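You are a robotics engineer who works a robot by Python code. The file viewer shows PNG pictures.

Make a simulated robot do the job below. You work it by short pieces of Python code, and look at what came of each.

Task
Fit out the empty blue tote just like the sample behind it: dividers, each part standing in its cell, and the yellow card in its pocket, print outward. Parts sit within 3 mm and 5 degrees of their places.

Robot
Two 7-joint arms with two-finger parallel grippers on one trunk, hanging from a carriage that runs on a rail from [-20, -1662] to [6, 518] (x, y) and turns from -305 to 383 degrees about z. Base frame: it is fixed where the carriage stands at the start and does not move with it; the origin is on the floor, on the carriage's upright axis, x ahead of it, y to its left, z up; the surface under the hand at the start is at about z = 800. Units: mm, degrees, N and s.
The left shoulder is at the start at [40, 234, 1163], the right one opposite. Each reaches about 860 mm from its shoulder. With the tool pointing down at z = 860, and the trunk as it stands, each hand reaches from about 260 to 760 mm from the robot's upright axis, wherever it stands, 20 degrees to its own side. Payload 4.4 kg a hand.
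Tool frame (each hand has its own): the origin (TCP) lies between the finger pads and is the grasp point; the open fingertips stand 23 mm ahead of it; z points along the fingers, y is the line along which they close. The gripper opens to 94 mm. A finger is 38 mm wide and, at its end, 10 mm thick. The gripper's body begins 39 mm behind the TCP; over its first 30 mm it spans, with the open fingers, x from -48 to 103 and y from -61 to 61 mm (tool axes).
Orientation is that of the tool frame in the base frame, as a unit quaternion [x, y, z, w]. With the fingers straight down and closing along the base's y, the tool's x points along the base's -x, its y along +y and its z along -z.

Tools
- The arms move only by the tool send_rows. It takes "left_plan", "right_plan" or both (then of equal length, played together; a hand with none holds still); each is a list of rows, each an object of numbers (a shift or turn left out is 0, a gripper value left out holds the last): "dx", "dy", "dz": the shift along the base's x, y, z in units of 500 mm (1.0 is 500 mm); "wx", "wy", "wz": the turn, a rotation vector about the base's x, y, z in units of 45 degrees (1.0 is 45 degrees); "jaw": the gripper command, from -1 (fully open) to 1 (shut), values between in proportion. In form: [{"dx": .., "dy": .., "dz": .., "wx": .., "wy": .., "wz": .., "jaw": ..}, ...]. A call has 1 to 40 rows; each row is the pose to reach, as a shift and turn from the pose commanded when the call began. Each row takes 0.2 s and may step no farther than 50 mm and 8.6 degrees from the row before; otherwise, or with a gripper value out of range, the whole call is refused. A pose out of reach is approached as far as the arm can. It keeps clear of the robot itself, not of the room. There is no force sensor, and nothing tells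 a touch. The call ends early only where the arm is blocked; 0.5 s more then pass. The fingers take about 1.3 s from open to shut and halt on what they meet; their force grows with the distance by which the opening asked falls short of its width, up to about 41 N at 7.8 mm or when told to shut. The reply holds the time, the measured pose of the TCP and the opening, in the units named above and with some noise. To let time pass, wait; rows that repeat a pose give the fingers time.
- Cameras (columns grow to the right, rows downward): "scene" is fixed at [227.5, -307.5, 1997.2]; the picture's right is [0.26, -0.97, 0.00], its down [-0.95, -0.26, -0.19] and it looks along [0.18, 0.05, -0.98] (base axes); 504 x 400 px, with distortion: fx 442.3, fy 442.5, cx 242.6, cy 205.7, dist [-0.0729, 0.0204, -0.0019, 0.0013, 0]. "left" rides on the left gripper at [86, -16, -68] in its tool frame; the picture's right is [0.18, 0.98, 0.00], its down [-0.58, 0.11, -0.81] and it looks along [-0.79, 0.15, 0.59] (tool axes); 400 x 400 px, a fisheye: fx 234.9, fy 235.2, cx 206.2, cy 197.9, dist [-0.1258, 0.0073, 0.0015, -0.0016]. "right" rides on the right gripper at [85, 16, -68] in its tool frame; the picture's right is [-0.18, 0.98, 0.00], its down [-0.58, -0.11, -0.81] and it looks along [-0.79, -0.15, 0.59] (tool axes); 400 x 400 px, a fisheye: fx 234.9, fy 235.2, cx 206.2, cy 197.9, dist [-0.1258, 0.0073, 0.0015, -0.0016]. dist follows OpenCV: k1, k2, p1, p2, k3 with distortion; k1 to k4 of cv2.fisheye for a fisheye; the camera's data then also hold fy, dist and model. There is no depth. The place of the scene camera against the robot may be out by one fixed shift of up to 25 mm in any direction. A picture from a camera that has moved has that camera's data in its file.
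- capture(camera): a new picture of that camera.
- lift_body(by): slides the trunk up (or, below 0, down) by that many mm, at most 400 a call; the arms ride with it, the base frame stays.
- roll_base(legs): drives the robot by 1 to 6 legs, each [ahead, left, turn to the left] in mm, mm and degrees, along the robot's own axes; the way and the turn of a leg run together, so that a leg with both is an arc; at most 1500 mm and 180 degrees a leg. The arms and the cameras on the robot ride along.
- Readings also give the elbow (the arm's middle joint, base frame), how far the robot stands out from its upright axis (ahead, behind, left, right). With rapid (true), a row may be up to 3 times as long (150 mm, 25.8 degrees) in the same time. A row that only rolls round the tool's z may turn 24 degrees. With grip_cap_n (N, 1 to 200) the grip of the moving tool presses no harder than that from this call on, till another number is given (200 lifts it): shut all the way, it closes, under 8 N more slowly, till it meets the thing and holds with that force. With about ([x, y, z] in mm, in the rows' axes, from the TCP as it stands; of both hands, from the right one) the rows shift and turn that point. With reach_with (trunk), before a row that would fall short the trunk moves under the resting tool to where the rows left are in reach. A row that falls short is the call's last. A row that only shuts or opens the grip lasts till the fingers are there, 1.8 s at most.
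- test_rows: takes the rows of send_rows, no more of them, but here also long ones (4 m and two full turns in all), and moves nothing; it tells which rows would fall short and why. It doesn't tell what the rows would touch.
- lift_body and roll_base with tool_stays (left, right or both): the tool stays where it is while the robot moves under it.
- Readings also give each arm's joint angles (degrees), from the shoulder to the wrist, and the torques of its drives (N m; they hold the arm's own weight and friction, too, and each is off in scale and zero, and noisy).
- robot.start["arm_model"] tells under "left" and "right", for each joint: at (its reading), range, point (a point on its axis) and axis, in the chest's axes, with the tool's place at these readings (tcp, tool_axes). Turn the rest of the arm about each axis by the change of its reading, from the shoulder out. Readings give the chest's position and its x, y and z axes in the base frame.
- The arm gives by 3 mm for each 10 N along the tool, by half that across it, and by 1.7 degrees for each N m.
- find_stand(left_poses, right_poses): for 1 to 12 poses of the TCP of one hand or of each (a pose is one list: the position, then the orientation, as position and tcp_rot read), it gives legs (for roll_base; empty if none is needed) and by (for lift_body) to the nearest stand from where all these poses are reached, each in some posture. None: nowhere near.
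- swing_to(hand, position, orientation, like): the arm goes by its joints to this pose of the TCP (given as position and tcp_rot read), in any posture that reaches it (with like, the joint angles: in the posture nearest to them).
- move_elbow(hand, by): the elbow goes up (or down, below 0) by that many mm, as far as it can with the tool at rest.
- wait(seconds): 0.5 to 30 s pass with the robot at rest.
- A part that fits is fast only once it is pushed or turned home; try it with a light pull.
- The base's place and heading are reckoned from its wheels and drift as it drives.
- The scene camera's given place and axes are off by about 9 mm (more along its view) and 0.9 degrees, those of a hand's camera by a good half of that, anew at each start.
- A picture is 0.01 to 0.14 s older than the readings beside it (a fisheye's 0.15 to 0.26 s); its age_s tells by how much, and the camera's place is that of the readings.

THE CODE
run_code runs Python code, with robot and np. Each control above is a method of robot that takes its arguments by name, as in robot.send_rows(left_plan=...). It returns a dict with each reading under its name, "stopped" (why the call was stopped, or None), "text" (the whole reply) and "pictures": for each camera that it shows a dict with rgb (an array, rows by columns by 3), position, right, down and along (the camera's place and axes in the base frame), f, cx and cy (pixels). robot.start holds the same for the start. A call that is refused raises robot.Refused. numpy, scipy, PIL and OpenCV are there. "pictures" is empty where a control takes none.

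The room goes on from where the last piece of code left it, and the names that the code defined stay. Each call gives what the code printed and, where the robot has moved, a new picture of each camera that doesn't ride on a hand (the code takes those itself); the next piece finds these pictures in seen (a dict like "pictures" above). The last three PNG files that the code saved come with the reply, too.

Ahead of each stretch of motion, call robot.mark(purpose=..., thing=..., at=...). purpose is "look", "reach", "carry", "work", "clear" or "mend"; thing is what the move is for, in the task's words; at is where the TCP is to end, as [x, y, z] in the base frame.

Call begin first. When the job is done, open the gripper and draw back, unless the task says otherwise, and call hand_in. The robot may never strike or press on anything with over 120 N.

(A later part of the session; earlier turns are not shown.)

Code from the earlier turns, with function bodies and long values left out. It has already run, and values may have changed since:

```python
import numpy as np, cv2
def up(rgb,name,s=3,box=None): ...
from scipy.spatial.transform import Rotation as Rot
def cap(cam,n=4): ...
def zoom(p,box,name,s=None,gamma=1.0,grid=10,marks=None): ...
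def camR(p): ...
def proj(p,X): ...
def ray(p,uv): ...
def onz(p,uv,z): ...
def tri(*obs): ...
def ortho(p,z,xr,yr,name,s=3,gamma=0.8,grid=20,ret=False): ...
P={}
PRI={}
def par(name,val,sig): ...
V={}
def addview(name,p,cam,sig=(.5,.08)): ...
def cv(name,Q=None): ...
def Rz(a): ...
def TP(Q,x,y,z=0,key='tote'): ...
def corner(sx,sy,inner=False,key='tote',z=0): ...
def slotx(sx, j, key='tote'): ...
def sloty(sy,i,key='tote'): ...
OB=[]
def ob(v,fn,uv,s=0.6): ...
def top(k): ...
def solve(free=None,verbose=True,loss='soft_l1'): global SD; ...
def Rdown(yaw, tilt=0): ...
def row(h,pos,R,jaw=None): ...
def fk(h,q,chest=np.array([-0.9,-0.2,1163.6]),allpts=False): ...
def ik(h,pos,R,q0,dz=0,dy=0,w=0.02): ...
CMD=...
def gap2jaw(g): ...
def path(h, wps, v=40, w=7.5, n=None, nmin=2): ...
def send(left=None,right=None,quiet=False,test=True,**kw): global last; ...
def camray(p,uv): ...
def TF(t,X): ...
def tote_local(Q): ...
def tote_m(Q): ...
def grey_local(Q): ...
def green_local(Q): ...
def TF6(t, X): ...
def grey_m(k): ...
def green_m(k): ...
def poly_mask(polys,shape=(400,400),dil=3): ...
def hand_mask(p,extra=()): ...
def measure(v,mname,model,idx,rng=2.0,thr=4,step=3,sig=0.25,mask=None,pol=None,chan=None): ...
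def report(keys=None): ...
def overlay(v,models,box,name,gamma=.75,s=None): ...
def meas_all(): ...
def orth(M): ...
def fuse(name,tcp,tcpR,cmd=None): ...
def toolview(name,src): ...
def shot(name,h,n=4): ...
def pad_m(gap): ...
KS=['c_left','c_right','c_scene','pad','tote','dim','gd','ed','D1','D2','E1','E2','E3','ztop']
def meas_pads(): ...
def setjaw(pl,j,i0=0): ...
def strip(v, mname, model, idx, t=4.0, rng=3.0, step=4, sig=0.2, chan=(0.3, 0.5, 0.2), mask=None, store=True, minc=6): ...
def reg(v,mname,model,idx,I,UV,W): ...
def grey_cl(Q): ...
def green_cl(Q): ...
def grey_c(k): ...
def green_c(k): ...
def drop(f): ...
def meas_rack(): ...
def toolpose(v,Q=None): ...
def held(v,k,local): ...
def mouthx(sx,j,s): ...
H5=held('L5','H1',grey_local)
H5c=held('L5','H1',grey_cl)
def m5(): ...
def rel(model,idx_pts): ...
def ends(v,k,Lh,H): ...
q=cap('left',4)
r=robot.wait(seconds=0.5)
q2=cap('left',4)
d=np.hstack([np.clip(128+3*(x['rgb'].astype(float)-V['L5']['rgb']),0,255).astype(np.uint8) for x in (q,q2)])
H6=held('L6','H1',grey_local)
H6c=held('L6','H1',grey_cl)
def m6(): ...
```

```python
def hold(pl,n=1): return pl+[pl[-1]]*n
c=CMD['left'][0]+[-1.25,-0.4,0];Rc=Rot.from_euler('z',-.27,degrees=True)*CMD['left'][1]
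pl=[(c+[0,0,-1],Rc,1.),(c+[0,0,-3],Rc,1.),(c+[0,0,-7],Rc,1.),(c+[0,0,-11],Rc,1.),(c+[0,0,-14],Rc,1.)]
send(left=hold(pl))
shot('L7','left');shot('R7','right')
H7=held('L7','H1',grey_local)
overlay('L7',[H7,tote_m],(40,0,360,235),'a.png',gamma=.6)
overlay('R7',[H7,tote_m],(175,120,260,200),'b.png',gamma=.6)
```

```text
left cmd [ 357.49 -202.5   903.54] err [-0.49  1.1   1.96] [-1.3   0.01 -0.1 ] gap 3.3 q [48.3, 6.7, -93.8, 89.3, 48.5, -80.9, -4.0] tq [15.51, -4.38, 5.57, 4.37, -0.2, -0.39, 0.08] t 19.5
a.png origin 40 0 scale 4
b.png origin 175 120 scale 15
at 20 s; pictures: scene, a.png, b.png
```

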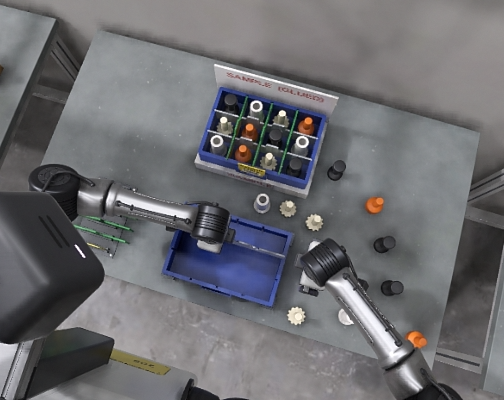

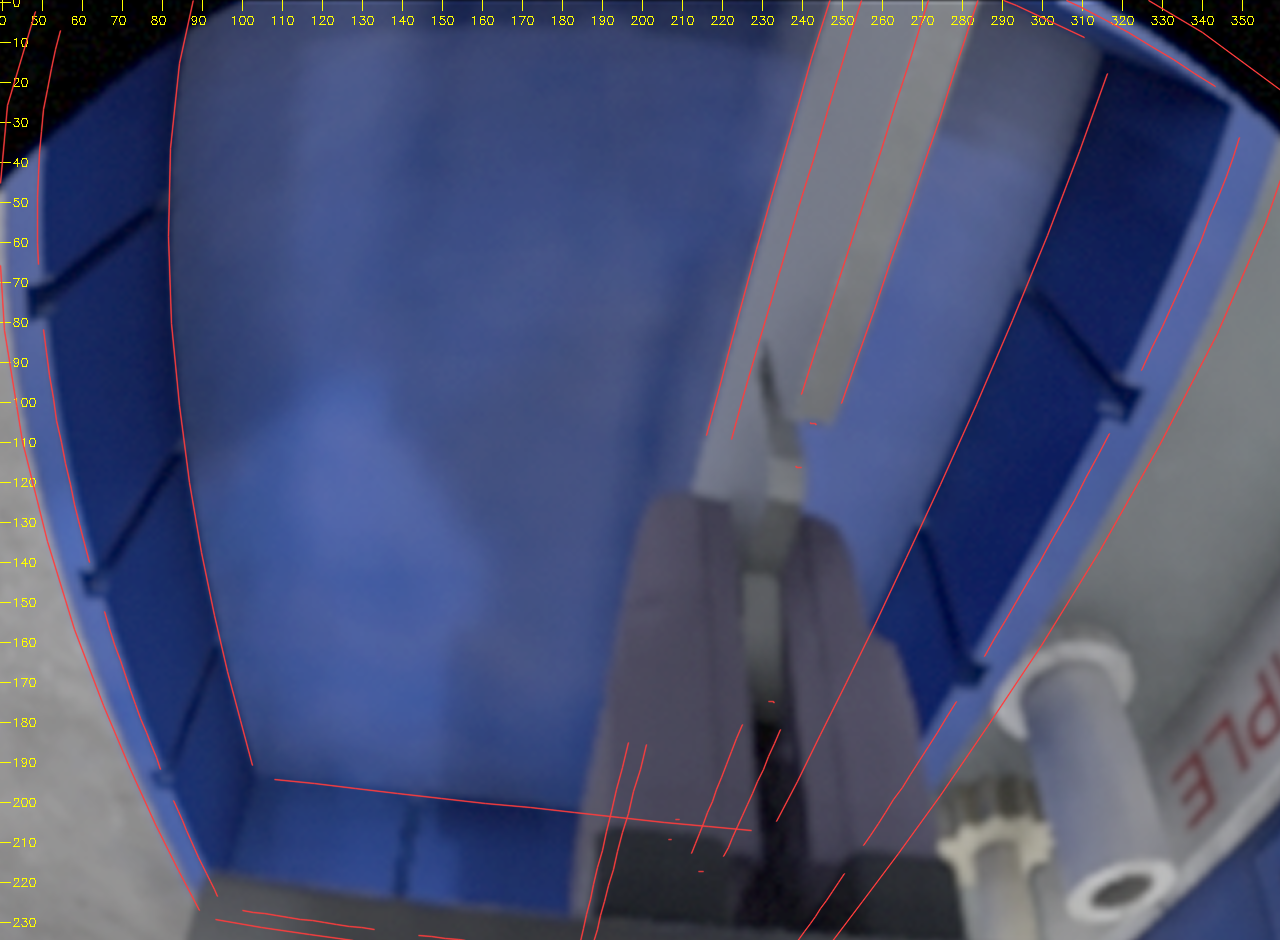

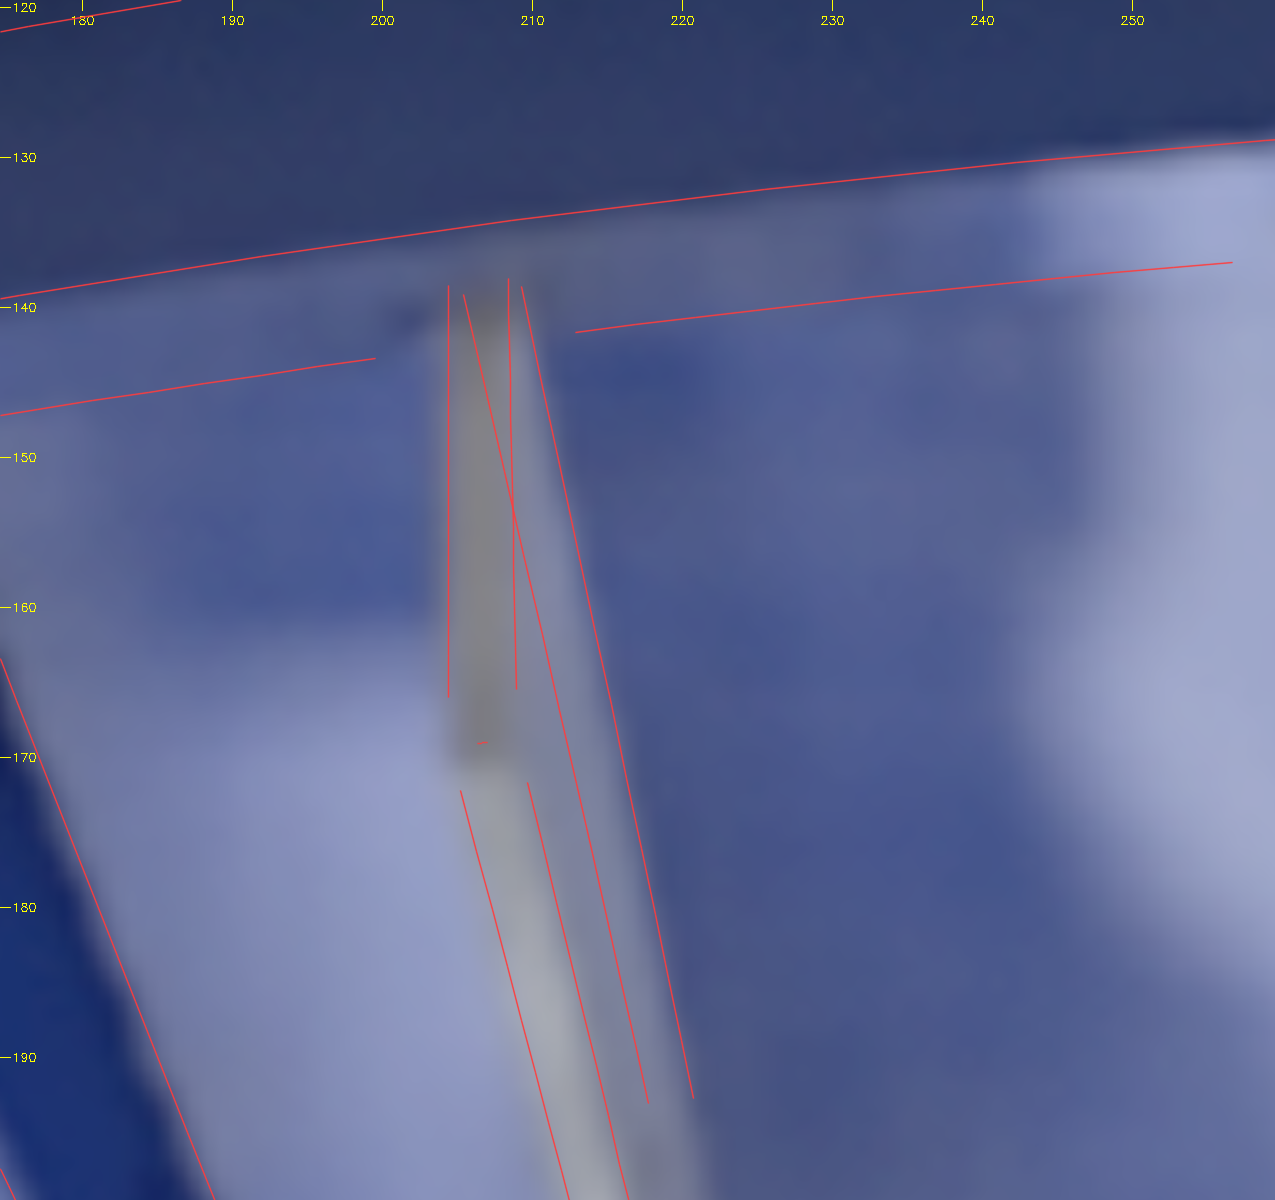

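```python
PRI['v_L7'][1][:]=[1,1,1,.5,.2,.2]
addview('S7',cap('scene',6),'scene');V['S7']['mask']=V['S5']['mask']
# right camera has not moved: share its pose
H7c=held('L7','H1',grey_cl)
def m7():
    measure('L7','tote',tote_m,[0,5,6,7,8,9,10,11,14,18,19],rng=3)
    measure('R7','tote',tote_m,[0,1,3,4,5,6,7,8,9,10,20],rng=2.5)
    measure('L7','H',H7,[0,10,22],rng=3,thr=2)
    measure('R7','H',H7,[1,23,25,9],rng=2.5,thr=2)
    strip('R7','Hc',H7c,[1],chan=(1,0,0),rng=2)
    strip('S7','Hc',H7c,[1],chan=(1,0,0),rng=1.5);measure('S7','H',H7,[9],rng=1.2)
m7();solve(verbose=False);m7();solve(verbose=['tote','dim','gd','H1','v_L7','v_R7']);report(['L7','R7','S7'])
print(ends('L7','H1',P['gd'][0],P['gd'][2]));print(toolpose('L7')[0]-V['L7']['cmd'][0],np.degrees((toolpose('L7')[1]*V['L7']['cmd'][1].inv()).as_rotvec()))
def enh(rgb,box,name,s=20):
    x0,y0,x1,y1=box;a=rgb.astype(float);c=a[y0:y1,x0:x1];lo=np.percentile(c,1,axis=(0,1));hi=np.percentile(c,99.5,axis=(0,1))
    zoom(np.clip((a-lo)/(hi-lo)*255,0,255).astype(np.uint8),box,name,s=s,grid=5)
enh(V['R7']['rgb'],(190,128,225,158),'a.png',28);enh(V['R5']['rgb'],(190,128,225,158),'b.png',28)
zoom(V['L4'],(60,20,130,80),'c.png',gamma=.6)
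```

```text
rms 0.7190540109412146 3575
tote [ 328.06 -235.31  854.52   -0.63] +- [0.27 0.34 0.55 0.05]
dim [ 98.77 148.06  88.35 137.47  59.82  70.23   4.85  49.85] +- [0.14 0.19 0.13 0.2  0.72 0.27 0.26 0.15]
gd [143.14   4.09  49.25   5.7   33.08  17.96  34.34] +- [0.43 0.06 1.25 0.22 0.73 0.49 0.26]
H1 [  0.47 -34.3   -9.94   0.09  -0.08  -0.05] +- [0.17 0.43 0.55 0.09 0.22 0.24]
v_L7 [ 0.8  -0.23  2.58  0.26 -0.05 -0.13] +- [0.4  0.59 0.34 0.1  0.1  0.07]
v_R7 [-0.07 -0.5   0.09  0.03  0.01 -0.02] +- [0.35 0.39 0.34 0.07 0.07 0.06]
('L7', 'tote') 0:-0.18(50) 5:-0.00(6) 6:-0.15(21) 7:0.07(20) 9:0.03(12) 10:-0.02(19) 11:-0.04(7) 18:-0.03(49) 19:0.09(59)
('R7', 'tote') 0:0.02(31) 1:-0.04(16) 3:-0.09(52) 4:-0.06(10) 5:0.02(8) 6:-0.08(6) 7:-0.02(1) 9:0.04(8) 10:0.04(6) 20:-0.11(20)
('L7', 'H') 0:0.01(34) 10:-0.11(1) 22:-0.02(36)
('R7', 'H') 1:0.02(12) 9:-0.09(1) 23:0.02(18) 25:-0.15(9)
('R7', 'Hc') 1:0.02(8)
('S7', 'Hc') 1:0.01(6)
('S7', 'H') 9:-0.23(1)
[[  30.59  141.63   -8.2 ]
 [  28.88 -144.61   -3.95]
 [  30.53  142.36   41.04]
 [  28.82 -143.88   45.29]]
[0.41 0.54 3.6 ] [-0.8   0.03 -0.19]
a.png origin 190 128 scale 28
b.png origin 190 128 scale 28
c.png origin 60 20 scale 20
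at 20 s; pictures: a.png, b.png, c.png
```

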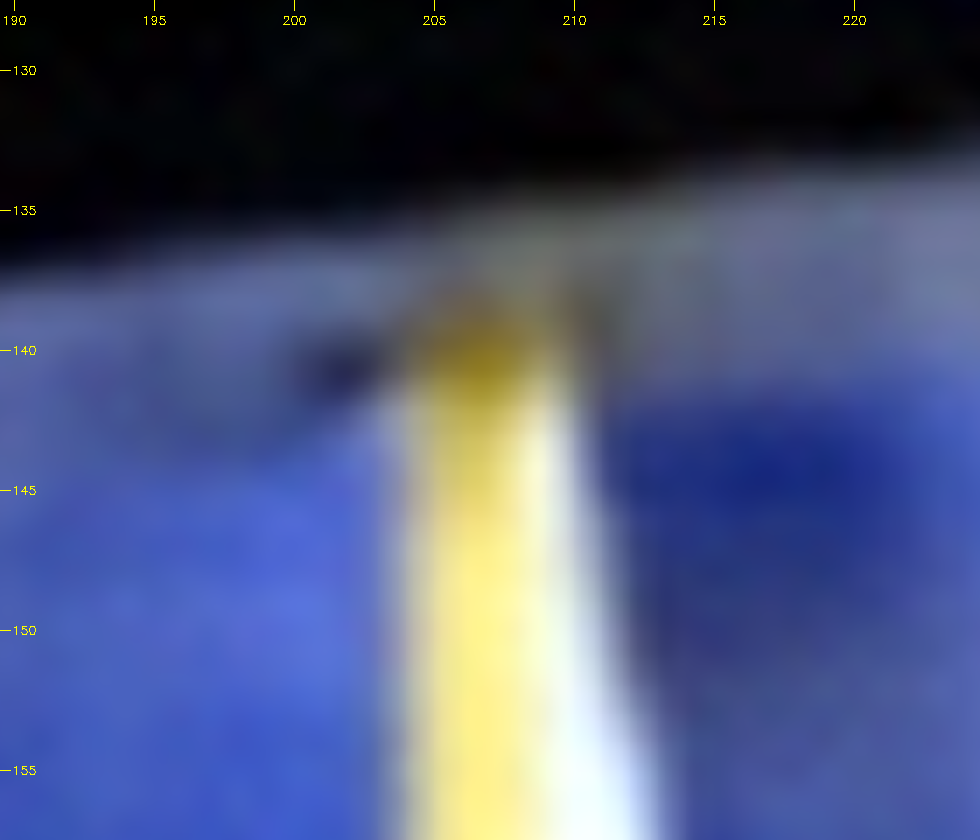

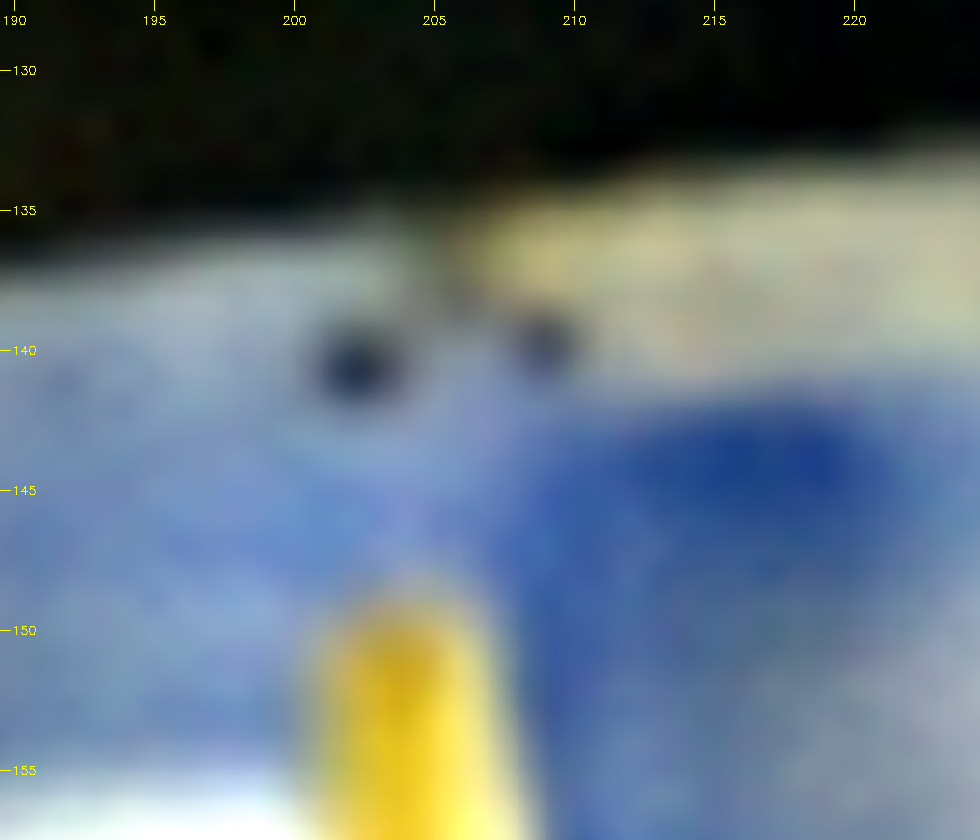

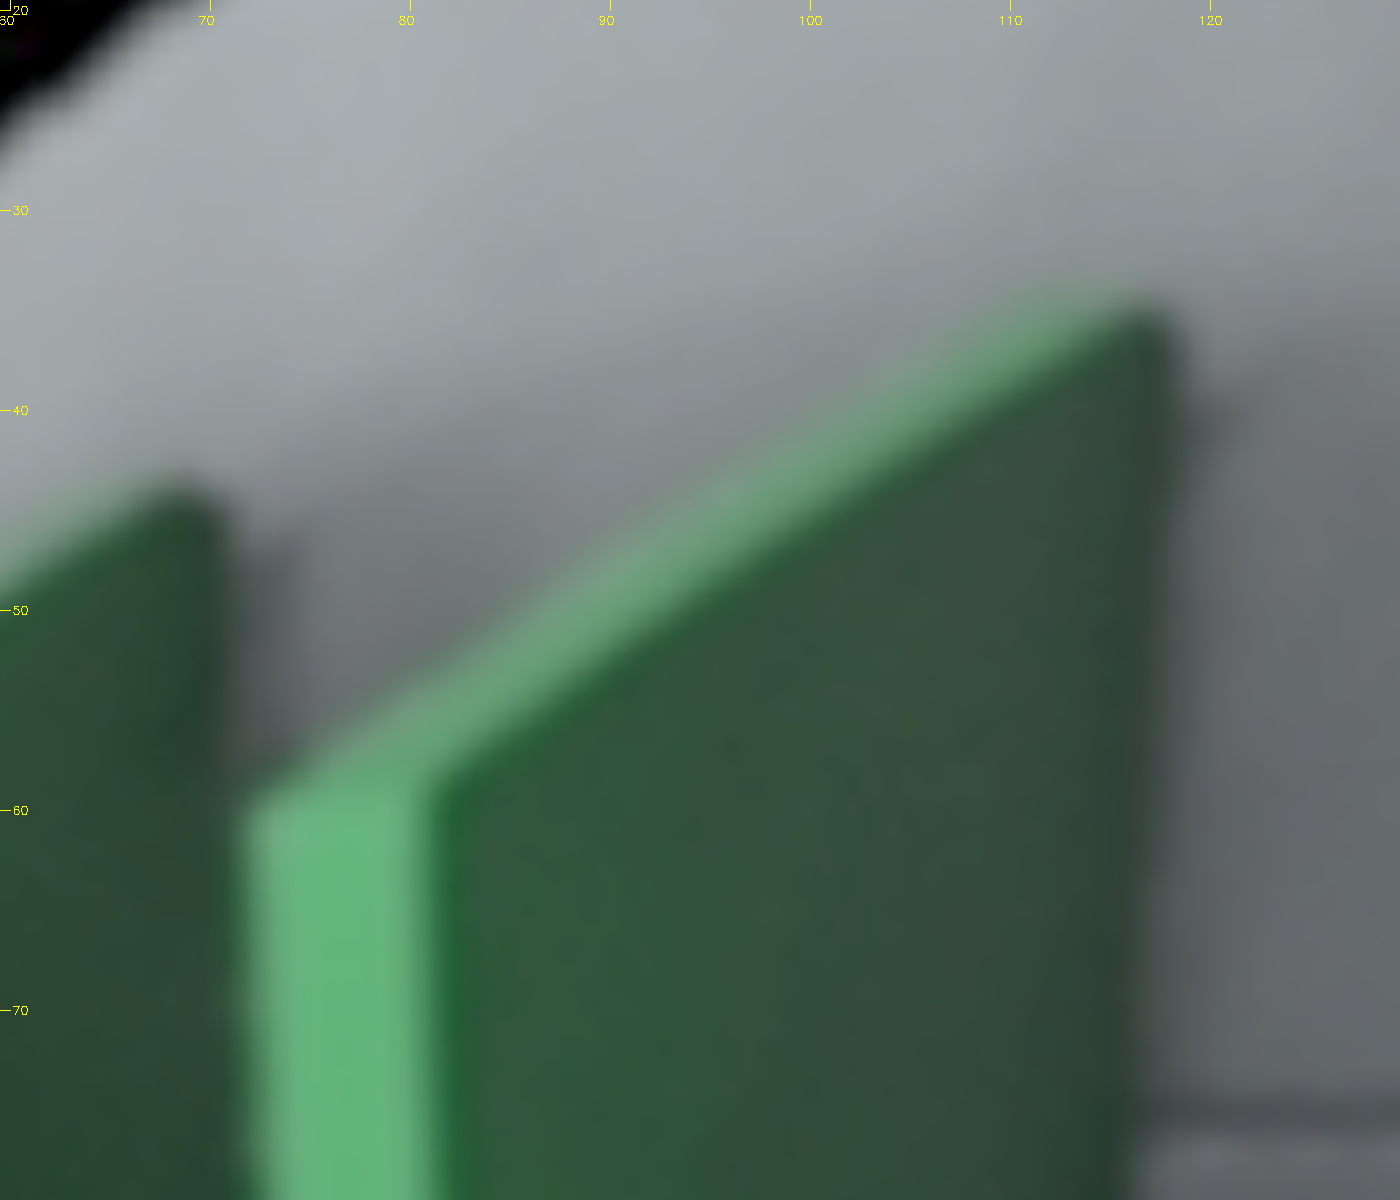

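```python
c=CMD['left'][0]+[0.1,1.3,0];Rc=Rot.from_euler('z',.22,degrees=True)*CMD['left'][1]
pl=[(c+[0,0,0],Rc,1.),(c+[0,0,-.5],Rc,1.),(c+[0,0,-2],Rc,1.),(c+[0,0,-4],Rc,1.)]
send(left=hold(pl,2))
shot('L8','left');shot('R8','right')
H8=held('L8','H1',grey_local);H8c=held('L8','H1',grey_cl)
PRI['v_L8'][1][:]=[1,1,1,.3,.2,.2]
def mg(L,R,H,Hc):
    measure(L,'tote',tote_m,[0,5,6,7,8,9,10,11,14,18,19],rng=3)
    measure(R,'tote',tote_m,[0,1,3,4,5,6,7,8,9,10,20],rng=2.5)
    measure(L,'H',H,[0,10],rng=3,thr=2)
    measure(R,'H',H,[1,25,9],rng=2.5,thr=2)
    strip(R,'Hc',Hc,[1],chan=(1,0,0),rng=2)
for _ in range(2): mg('L8','R8',H8,H8c);solve(free=['v_L8','v_R8'],verbose=False)
print(ends('L8','H1',P['gd'][0],P['gd'][2]));print(toolpose('L8')[0]-V['L8']['cmd'][0],np.degrees((toolpose('L8')[1]*V['L8']['cmd'][1].inv()).as_rotvec()))
overlay('R8',[H8,tote_m],(175,120,260,200),'b.png',gamma=.6)
```

```text
left cmd [ 357.59 -201.2   899.54] err [ 1.11 -0.1   3.16] [-1.54  0.09  0.  ] gap 3.3 q [47.9, 6.9, -93.8, 89.1, 48.2, -80.3, -4.1] tq [14.89, -4.13, 5.54, 3.42, -0.22, -0.61, -0.01] t 20.8
[[  29.85  143.5   -14.88]
 [  29.48 -142.63   -5.7 ]
 [  29.84  145.08   34.34]
 [  29.47 -141.06   43.52]]
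[0.16 2.17 2.78] [-1.79  0.08 -0.14]
b.png origin 175 120 scale 15
at 21 s; pictures: scene, b.png
```

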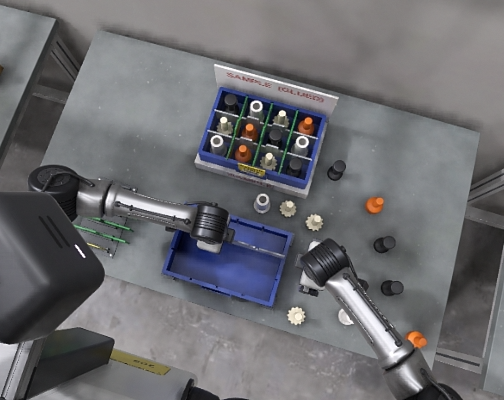

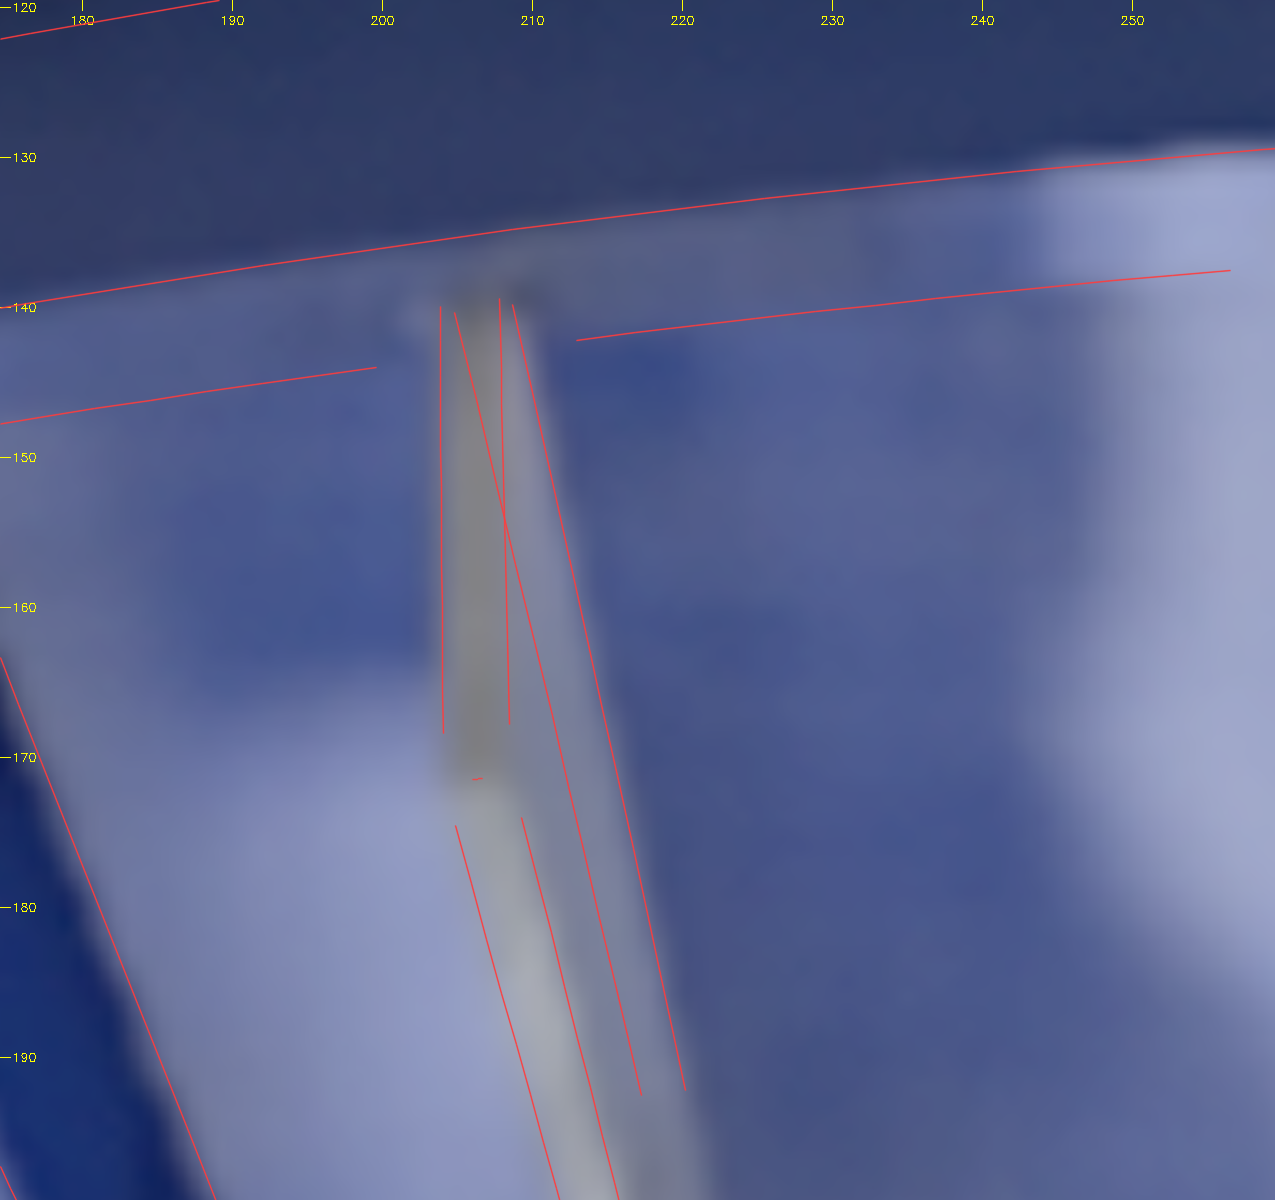

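```python
c=CMD['left'][0].copy();Rc=CMD['left'][1]
pl=[(c+[0.1,.7,0],Rc,1.),(c+[0.2,1.3,0],Rc,1.)]
send(left=hold(pl,2))
def check(L,R,k='H1',local=grey_local,cl=grey_cl,Lh=None):
    shot(L,'left');shot(R,'right');H=held(L,k,local);Hc=held(L,k,cl);PRI['v_'+L][1][:]=[1,1,1,.3,.2,.2]
    for _ in range(2): mg(L,R,H,Hc);solve(free=['v_'+L,'v_'+R],verbose=False)
    print(ends(L,k,P['gd'][0],P['gd'][2]));print(toolpose(L)[0]-V[L]['cmd'][0],np.degrees((toolpose(L)[1]*V[L]['cmd'][1].inv()).as_rotvec()));report([L,R])
    return H
H=check('L9','R9')
overlay('R9',[H,tote_m],(175,120,260,200),'b.png',gamma=.6)
overlay('L9',[H,tote_m],(180,0,380,200),'a.png',gamma=.6)
```

```text
left cmd [ 357.79 -199.9   899.54] err [ 1.11 -1.3   2.86] [-1.7   0.09  0.  ] gap 3.3 q [47.9, 7.0, -93.8, 89.1, 48.2, -80.2, -4.2] tq [15.03, -2.78, 5.5, 3.08, -0.35, -0.9, 0.11] t 21.7
[[  30.26  143.7   -15.18]
 [  29.58 -142.43   -5.97]
 [  30.26  145.29   34.04]
 [  29.58 -140.84   43.25]]
[0.27 1.08 2.48] [-1.79  0.09 -0.2 ]
('L9', 'tote') 0:-0.22(50) 5:0.04(5) 6:-0.05(21) 7:0.13(21) 9:0.02(10) 10:-0.02(19) 11:-0.06(6) 18:-0.03(49) 19:0.07(59)
('R9', 'tote') 0:0.09(31) 1:-0.10(16) 3:-0.08(52) 4:-0.08(10) 5:0.01(8) 6:-0.05(5) 7:0.13(1) 9:0.02(8) 10:0.04(6) 20:-0.02(20)
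('L9', 'H') 0:-0.35(34) 10:-0.65(1)
('R9', 'H') 1:-0.12(12) 9:-0.54(1) 25:-0.09(9)
('R9', 'Hc') 1:0.08(9)
b.png origin 175 120 scale 15
a.png origin 180 0 scale 6
at 22 s; pictures: scene, b.png, a.png
```

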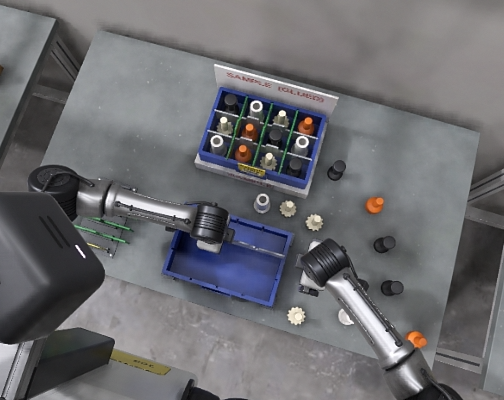

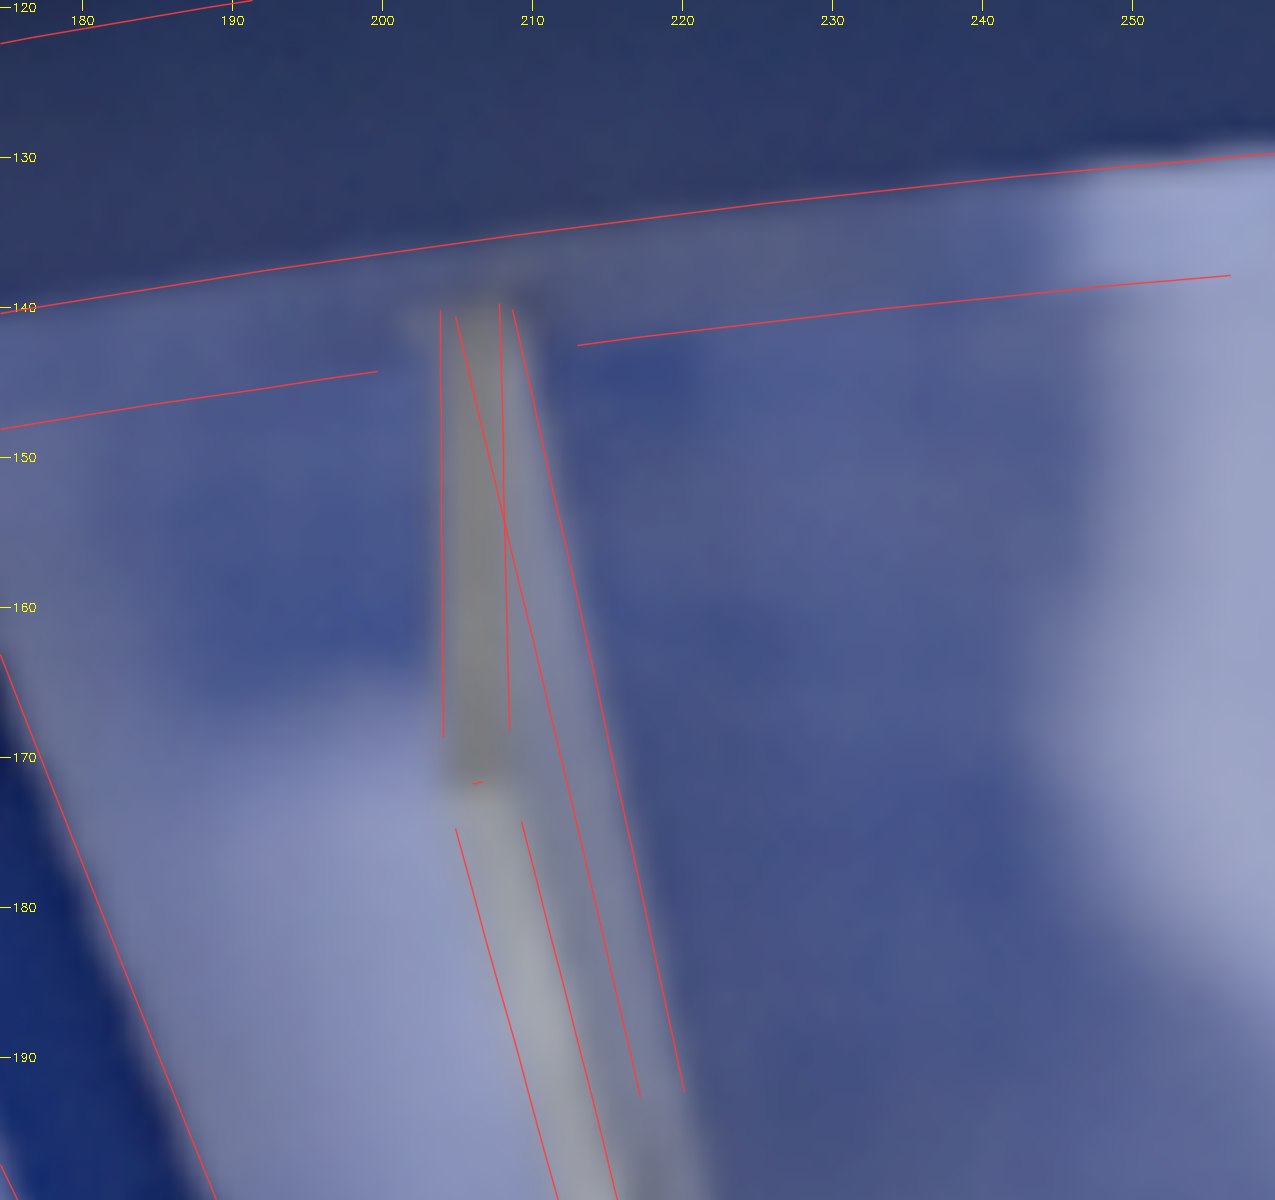

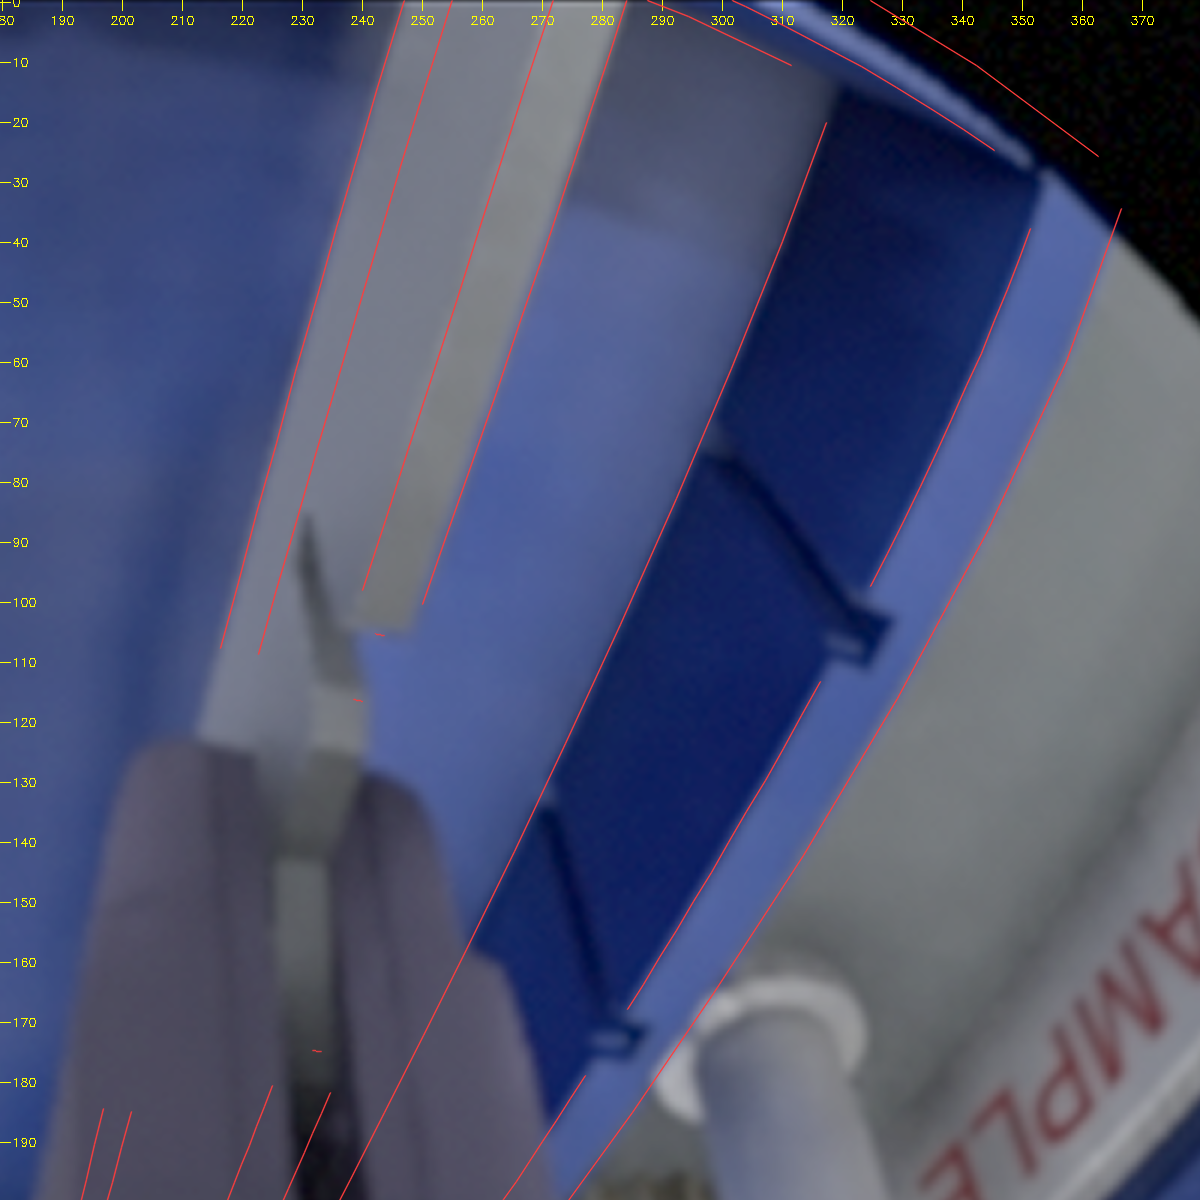

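```python
enh(cap('left',12)['rgb'],(300,88,340,122),'a.png',28)
enh(cap('scene',12)['rgb'],(268,246,294,266),'b.png',45)
enh(cap('right',12)['rgb'],(190,128,225,158),'c.png',30)
t=P['tote'];print((cv('L9')['position']-t[:3])@Rz(t[3]))
for uv in [(328.5,103),(324,111.3),(316,107.5),(321,99),(319.5,107.5)]: print(uv,(onz(cv('L9'),uv,t[2])-t[:3])@Rz(t[3]))
```

```text
a.png origin 300 88 scale 28
b.png origin 268 246 scale 45
c.png origin 190 128 scale 30
[  7.38 121.95 113.95]
(328.5, 103) [93.19 74.39  0.  ]
(324, 111.3) [93.2  66.86  0.  ]
(316, 107.5) [86.14 67.27  0.  ]
(321, 99) [86.53 74.88  0.  ]
(319.5, 107.5) [88.55 68.3   0.  ]
at 22 s; pictures: a.png, b.png, c.png
```

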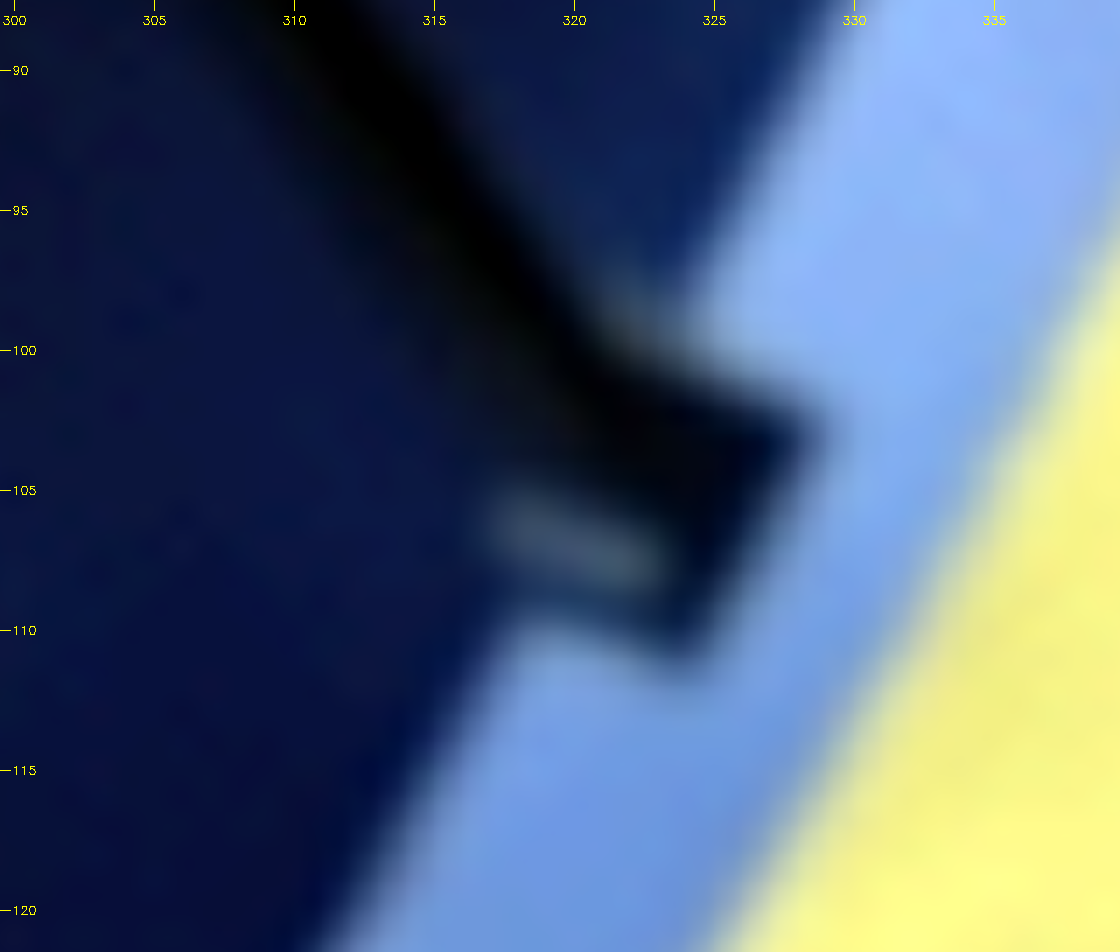

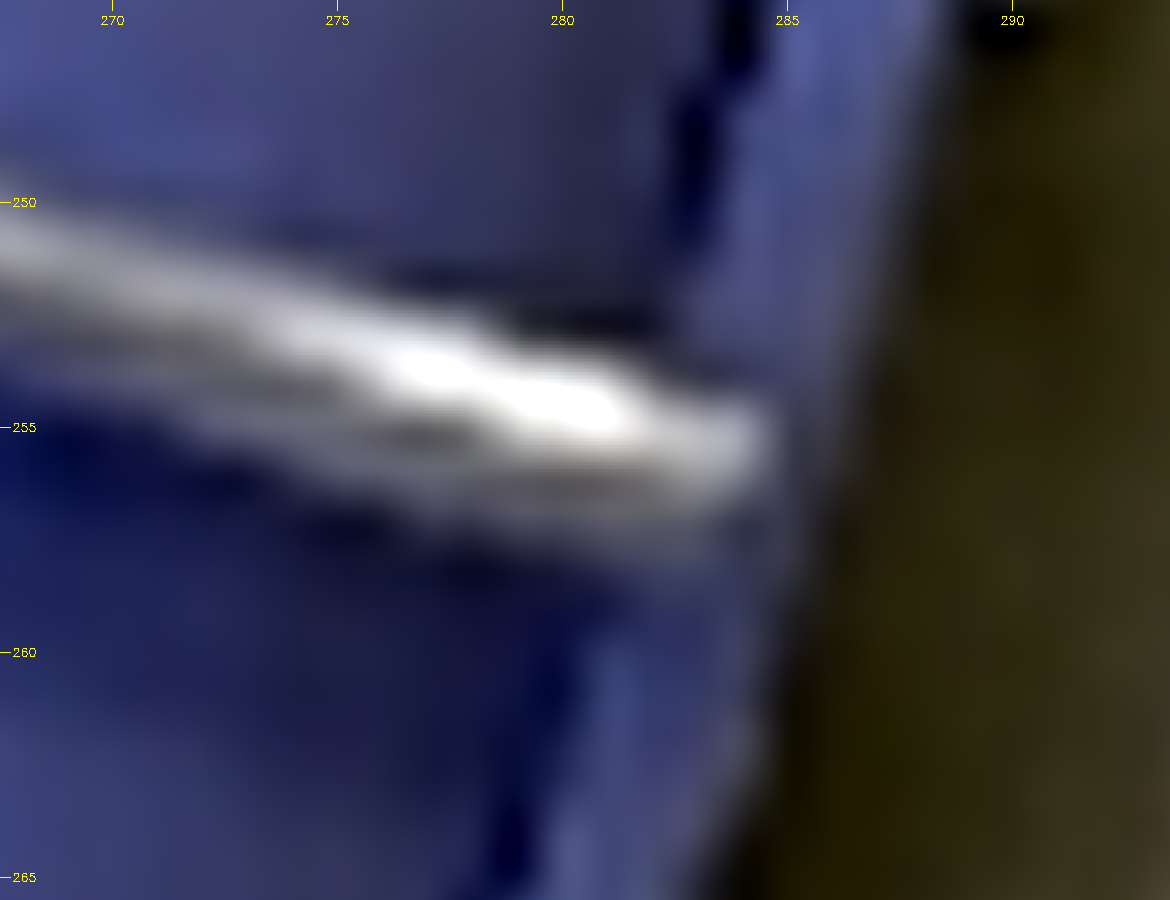

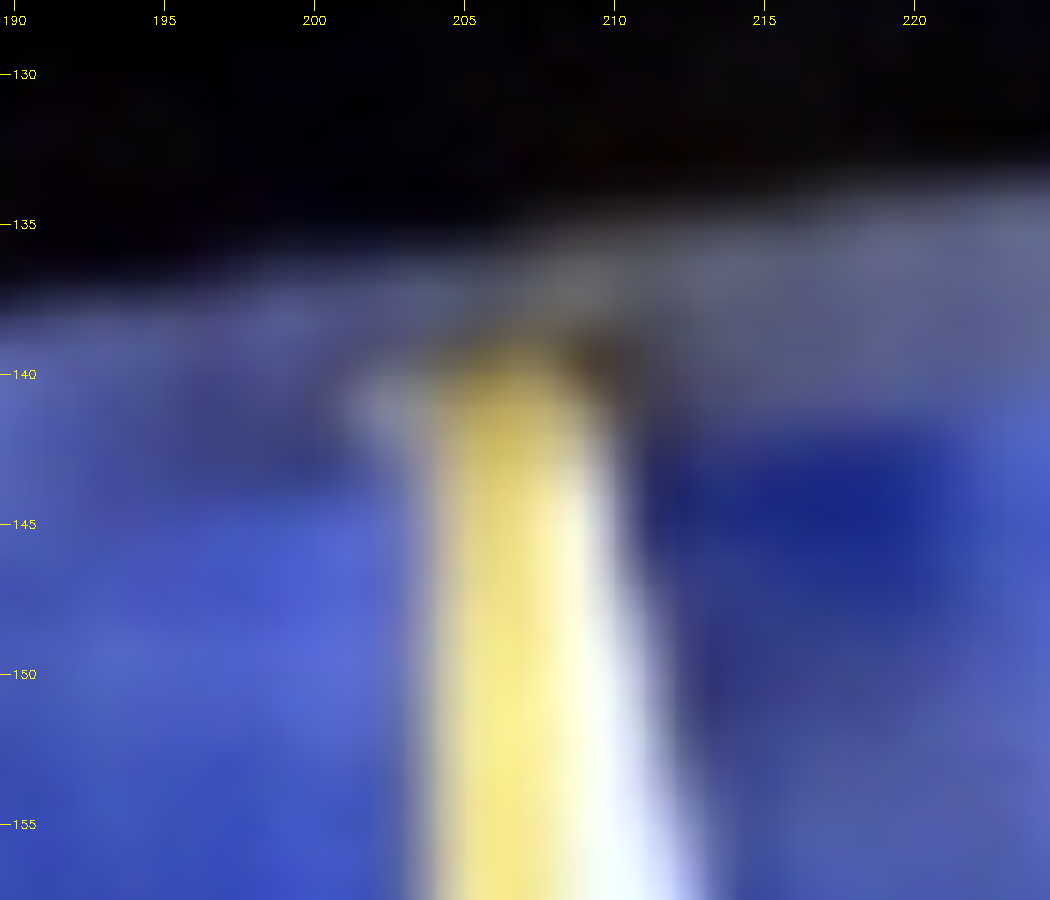

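```python
robot.mark(purpose='mend',thing='grey divider',at=[358,-201,861])
c=CMD['left'][0].copy();R0_=CMD['left'][1];Rc=Rot.from_euler('z',.22,degrees=True)*R0_
pl=[(c+[0.1,-.5,3],R0_,1.),(c+[0.2,-1.0,6],Rc,1.),(c+[0.2,-1.0,6],Rc,1.),(c+[0.2,-1.0,4],Rc,1.),(c+[0.2,-1.0,1],Rc,1.)]
send(left=hold(pl,2))
H=check('L10','R10')
overlay('R10',[H,tote_m],(175,120,260,200),'b.png',gamma=.6)
```

```text
left cmd [ 357.99 -200.9   900.54] err [-0.59  1.3  -0.24] [ 0.08  0.08 -0.06] gap 3.3 q [48.1, 6.3, -94.1, 88.3, 48.2, -81.6, -3.8] tq [16.09, -5.28, 6.88, 4.62, -0.23, 0.14, -0.03] t 23.2
[[  30.27  144.87  -12.44]
 [  30.99 -141.41  -11.27]
 [  30.18  145.07   36.81]
 [  30.91 -141.21   37.98]]
[0.51 1.52 1.2 ] [-0.18 -0.01 -0.14]
('L10', 'tote') 0:-0.19(52) 5:0.03(4) 6:0.04(21) 7:0.04(21) 9:-0.03(9) 10:-0.03(19) 11:-0.02(7) 14:0.00(11) 18:0.01(49) 19:0.06(57)
('R10', 'tote') 0:0.08(30) 1:-0.09(15) 3:-0.02(52) 4:-0.14(10) 5:0.04(8) 6:-0.10(5) 7:0.06(1) 9:0.10(8) 10:-0.03(6) 20:-0.07(18)
('L10', 'H') 0:-0.55(34) 10:-0.45(1)
('R10', 'H') 1:-0.08(12) 9:-0.74(1) 25:-0.06(8)
('R10', 'Hc') 1:0.00(9)
b.png origin 175 120 scale 15
at 23 s; pictures: scene, b.png
```

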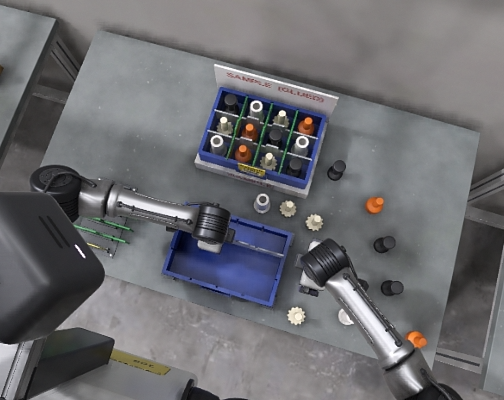

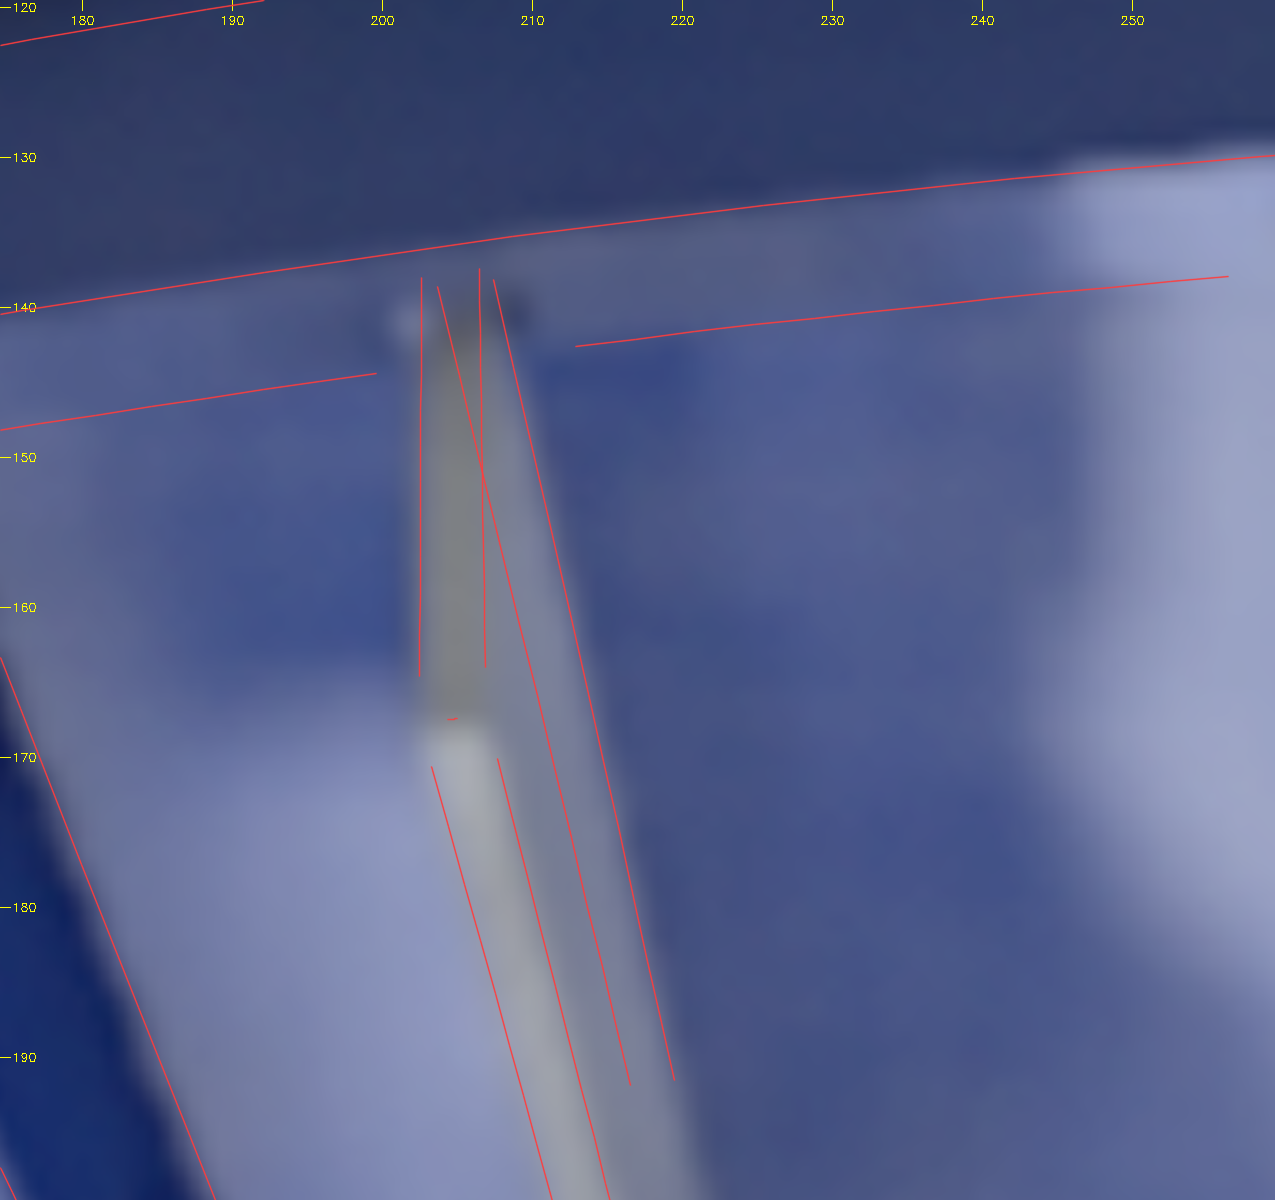

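```python
robot.mark(purpose='carry',thing='grey divider',at=[358,-201.5,861])
c=CMD['left'][0].copy();Rc=Rot.from_euler('z',-.06,degrees=True)*CMD['left'][1]
pl=[(c+[0,-.6,-d],Rc,1.) for d in (4,11,19,27,33,37.5,40.5)]
send(left=hold(pl,1))
H=check('L11','R11')
overlay('R11',[H,tote_m],(135,100,320,255),'b.png',gamma=.6)
overlay('L11',[H,tote_m],(20,0,400,250),'a.png',gamma=.6)
```

```text
left cmd [ 357.99 -201.5   860.04] err [ 0.91 -0.9   0.66] [0.24 0.08 0.  ] gap 3.3 q [45.5, 4.7, -95.4, 81.5, 46.3, -77.2, -6.3] tq [15.95, -6.02, 6.08, 4.53, -0.21, 0.14, -0.06] t 24.9
[[  30.49  139.69  -51.  ]
 [  31.15 -146.58  -50.44]
 [  30.54  139.79   -1.75]
 [  31.19 -146.49   -1.19]]
[ 0.8  -3.19  2.91] [-0.06  0.13 -0.09]
('L11', 'tote') 0:-0.20(43) 5:0.02(4) 6:0.02(25) 7:0.25(22) 9:0.10(5) 10:-0.09(21) 18:-0.34(50) 19:0.18(46)
('R11', 'tote') 0:0.05(31) 1:-0.03(15) 3:-0.14(52) 4:-0.13(10) 5:-0.06(8) 6:-0.08(5) 7:-0.01(1) 9:0.00(8) 10:0.01(6) 20:-0.01(15)
('L11', 'H') 0:-0.45(34) 10:-0.32(1)
('R11', 'H') 1:-0.10(13) 9:0.34(1)
('R11', 'Hc') 1:-0.00(10)
b.png origin 135 100 scale 7
a.png origin 20 0 scale 3
at 25 s; pictures: scene, b.png, a.png
```

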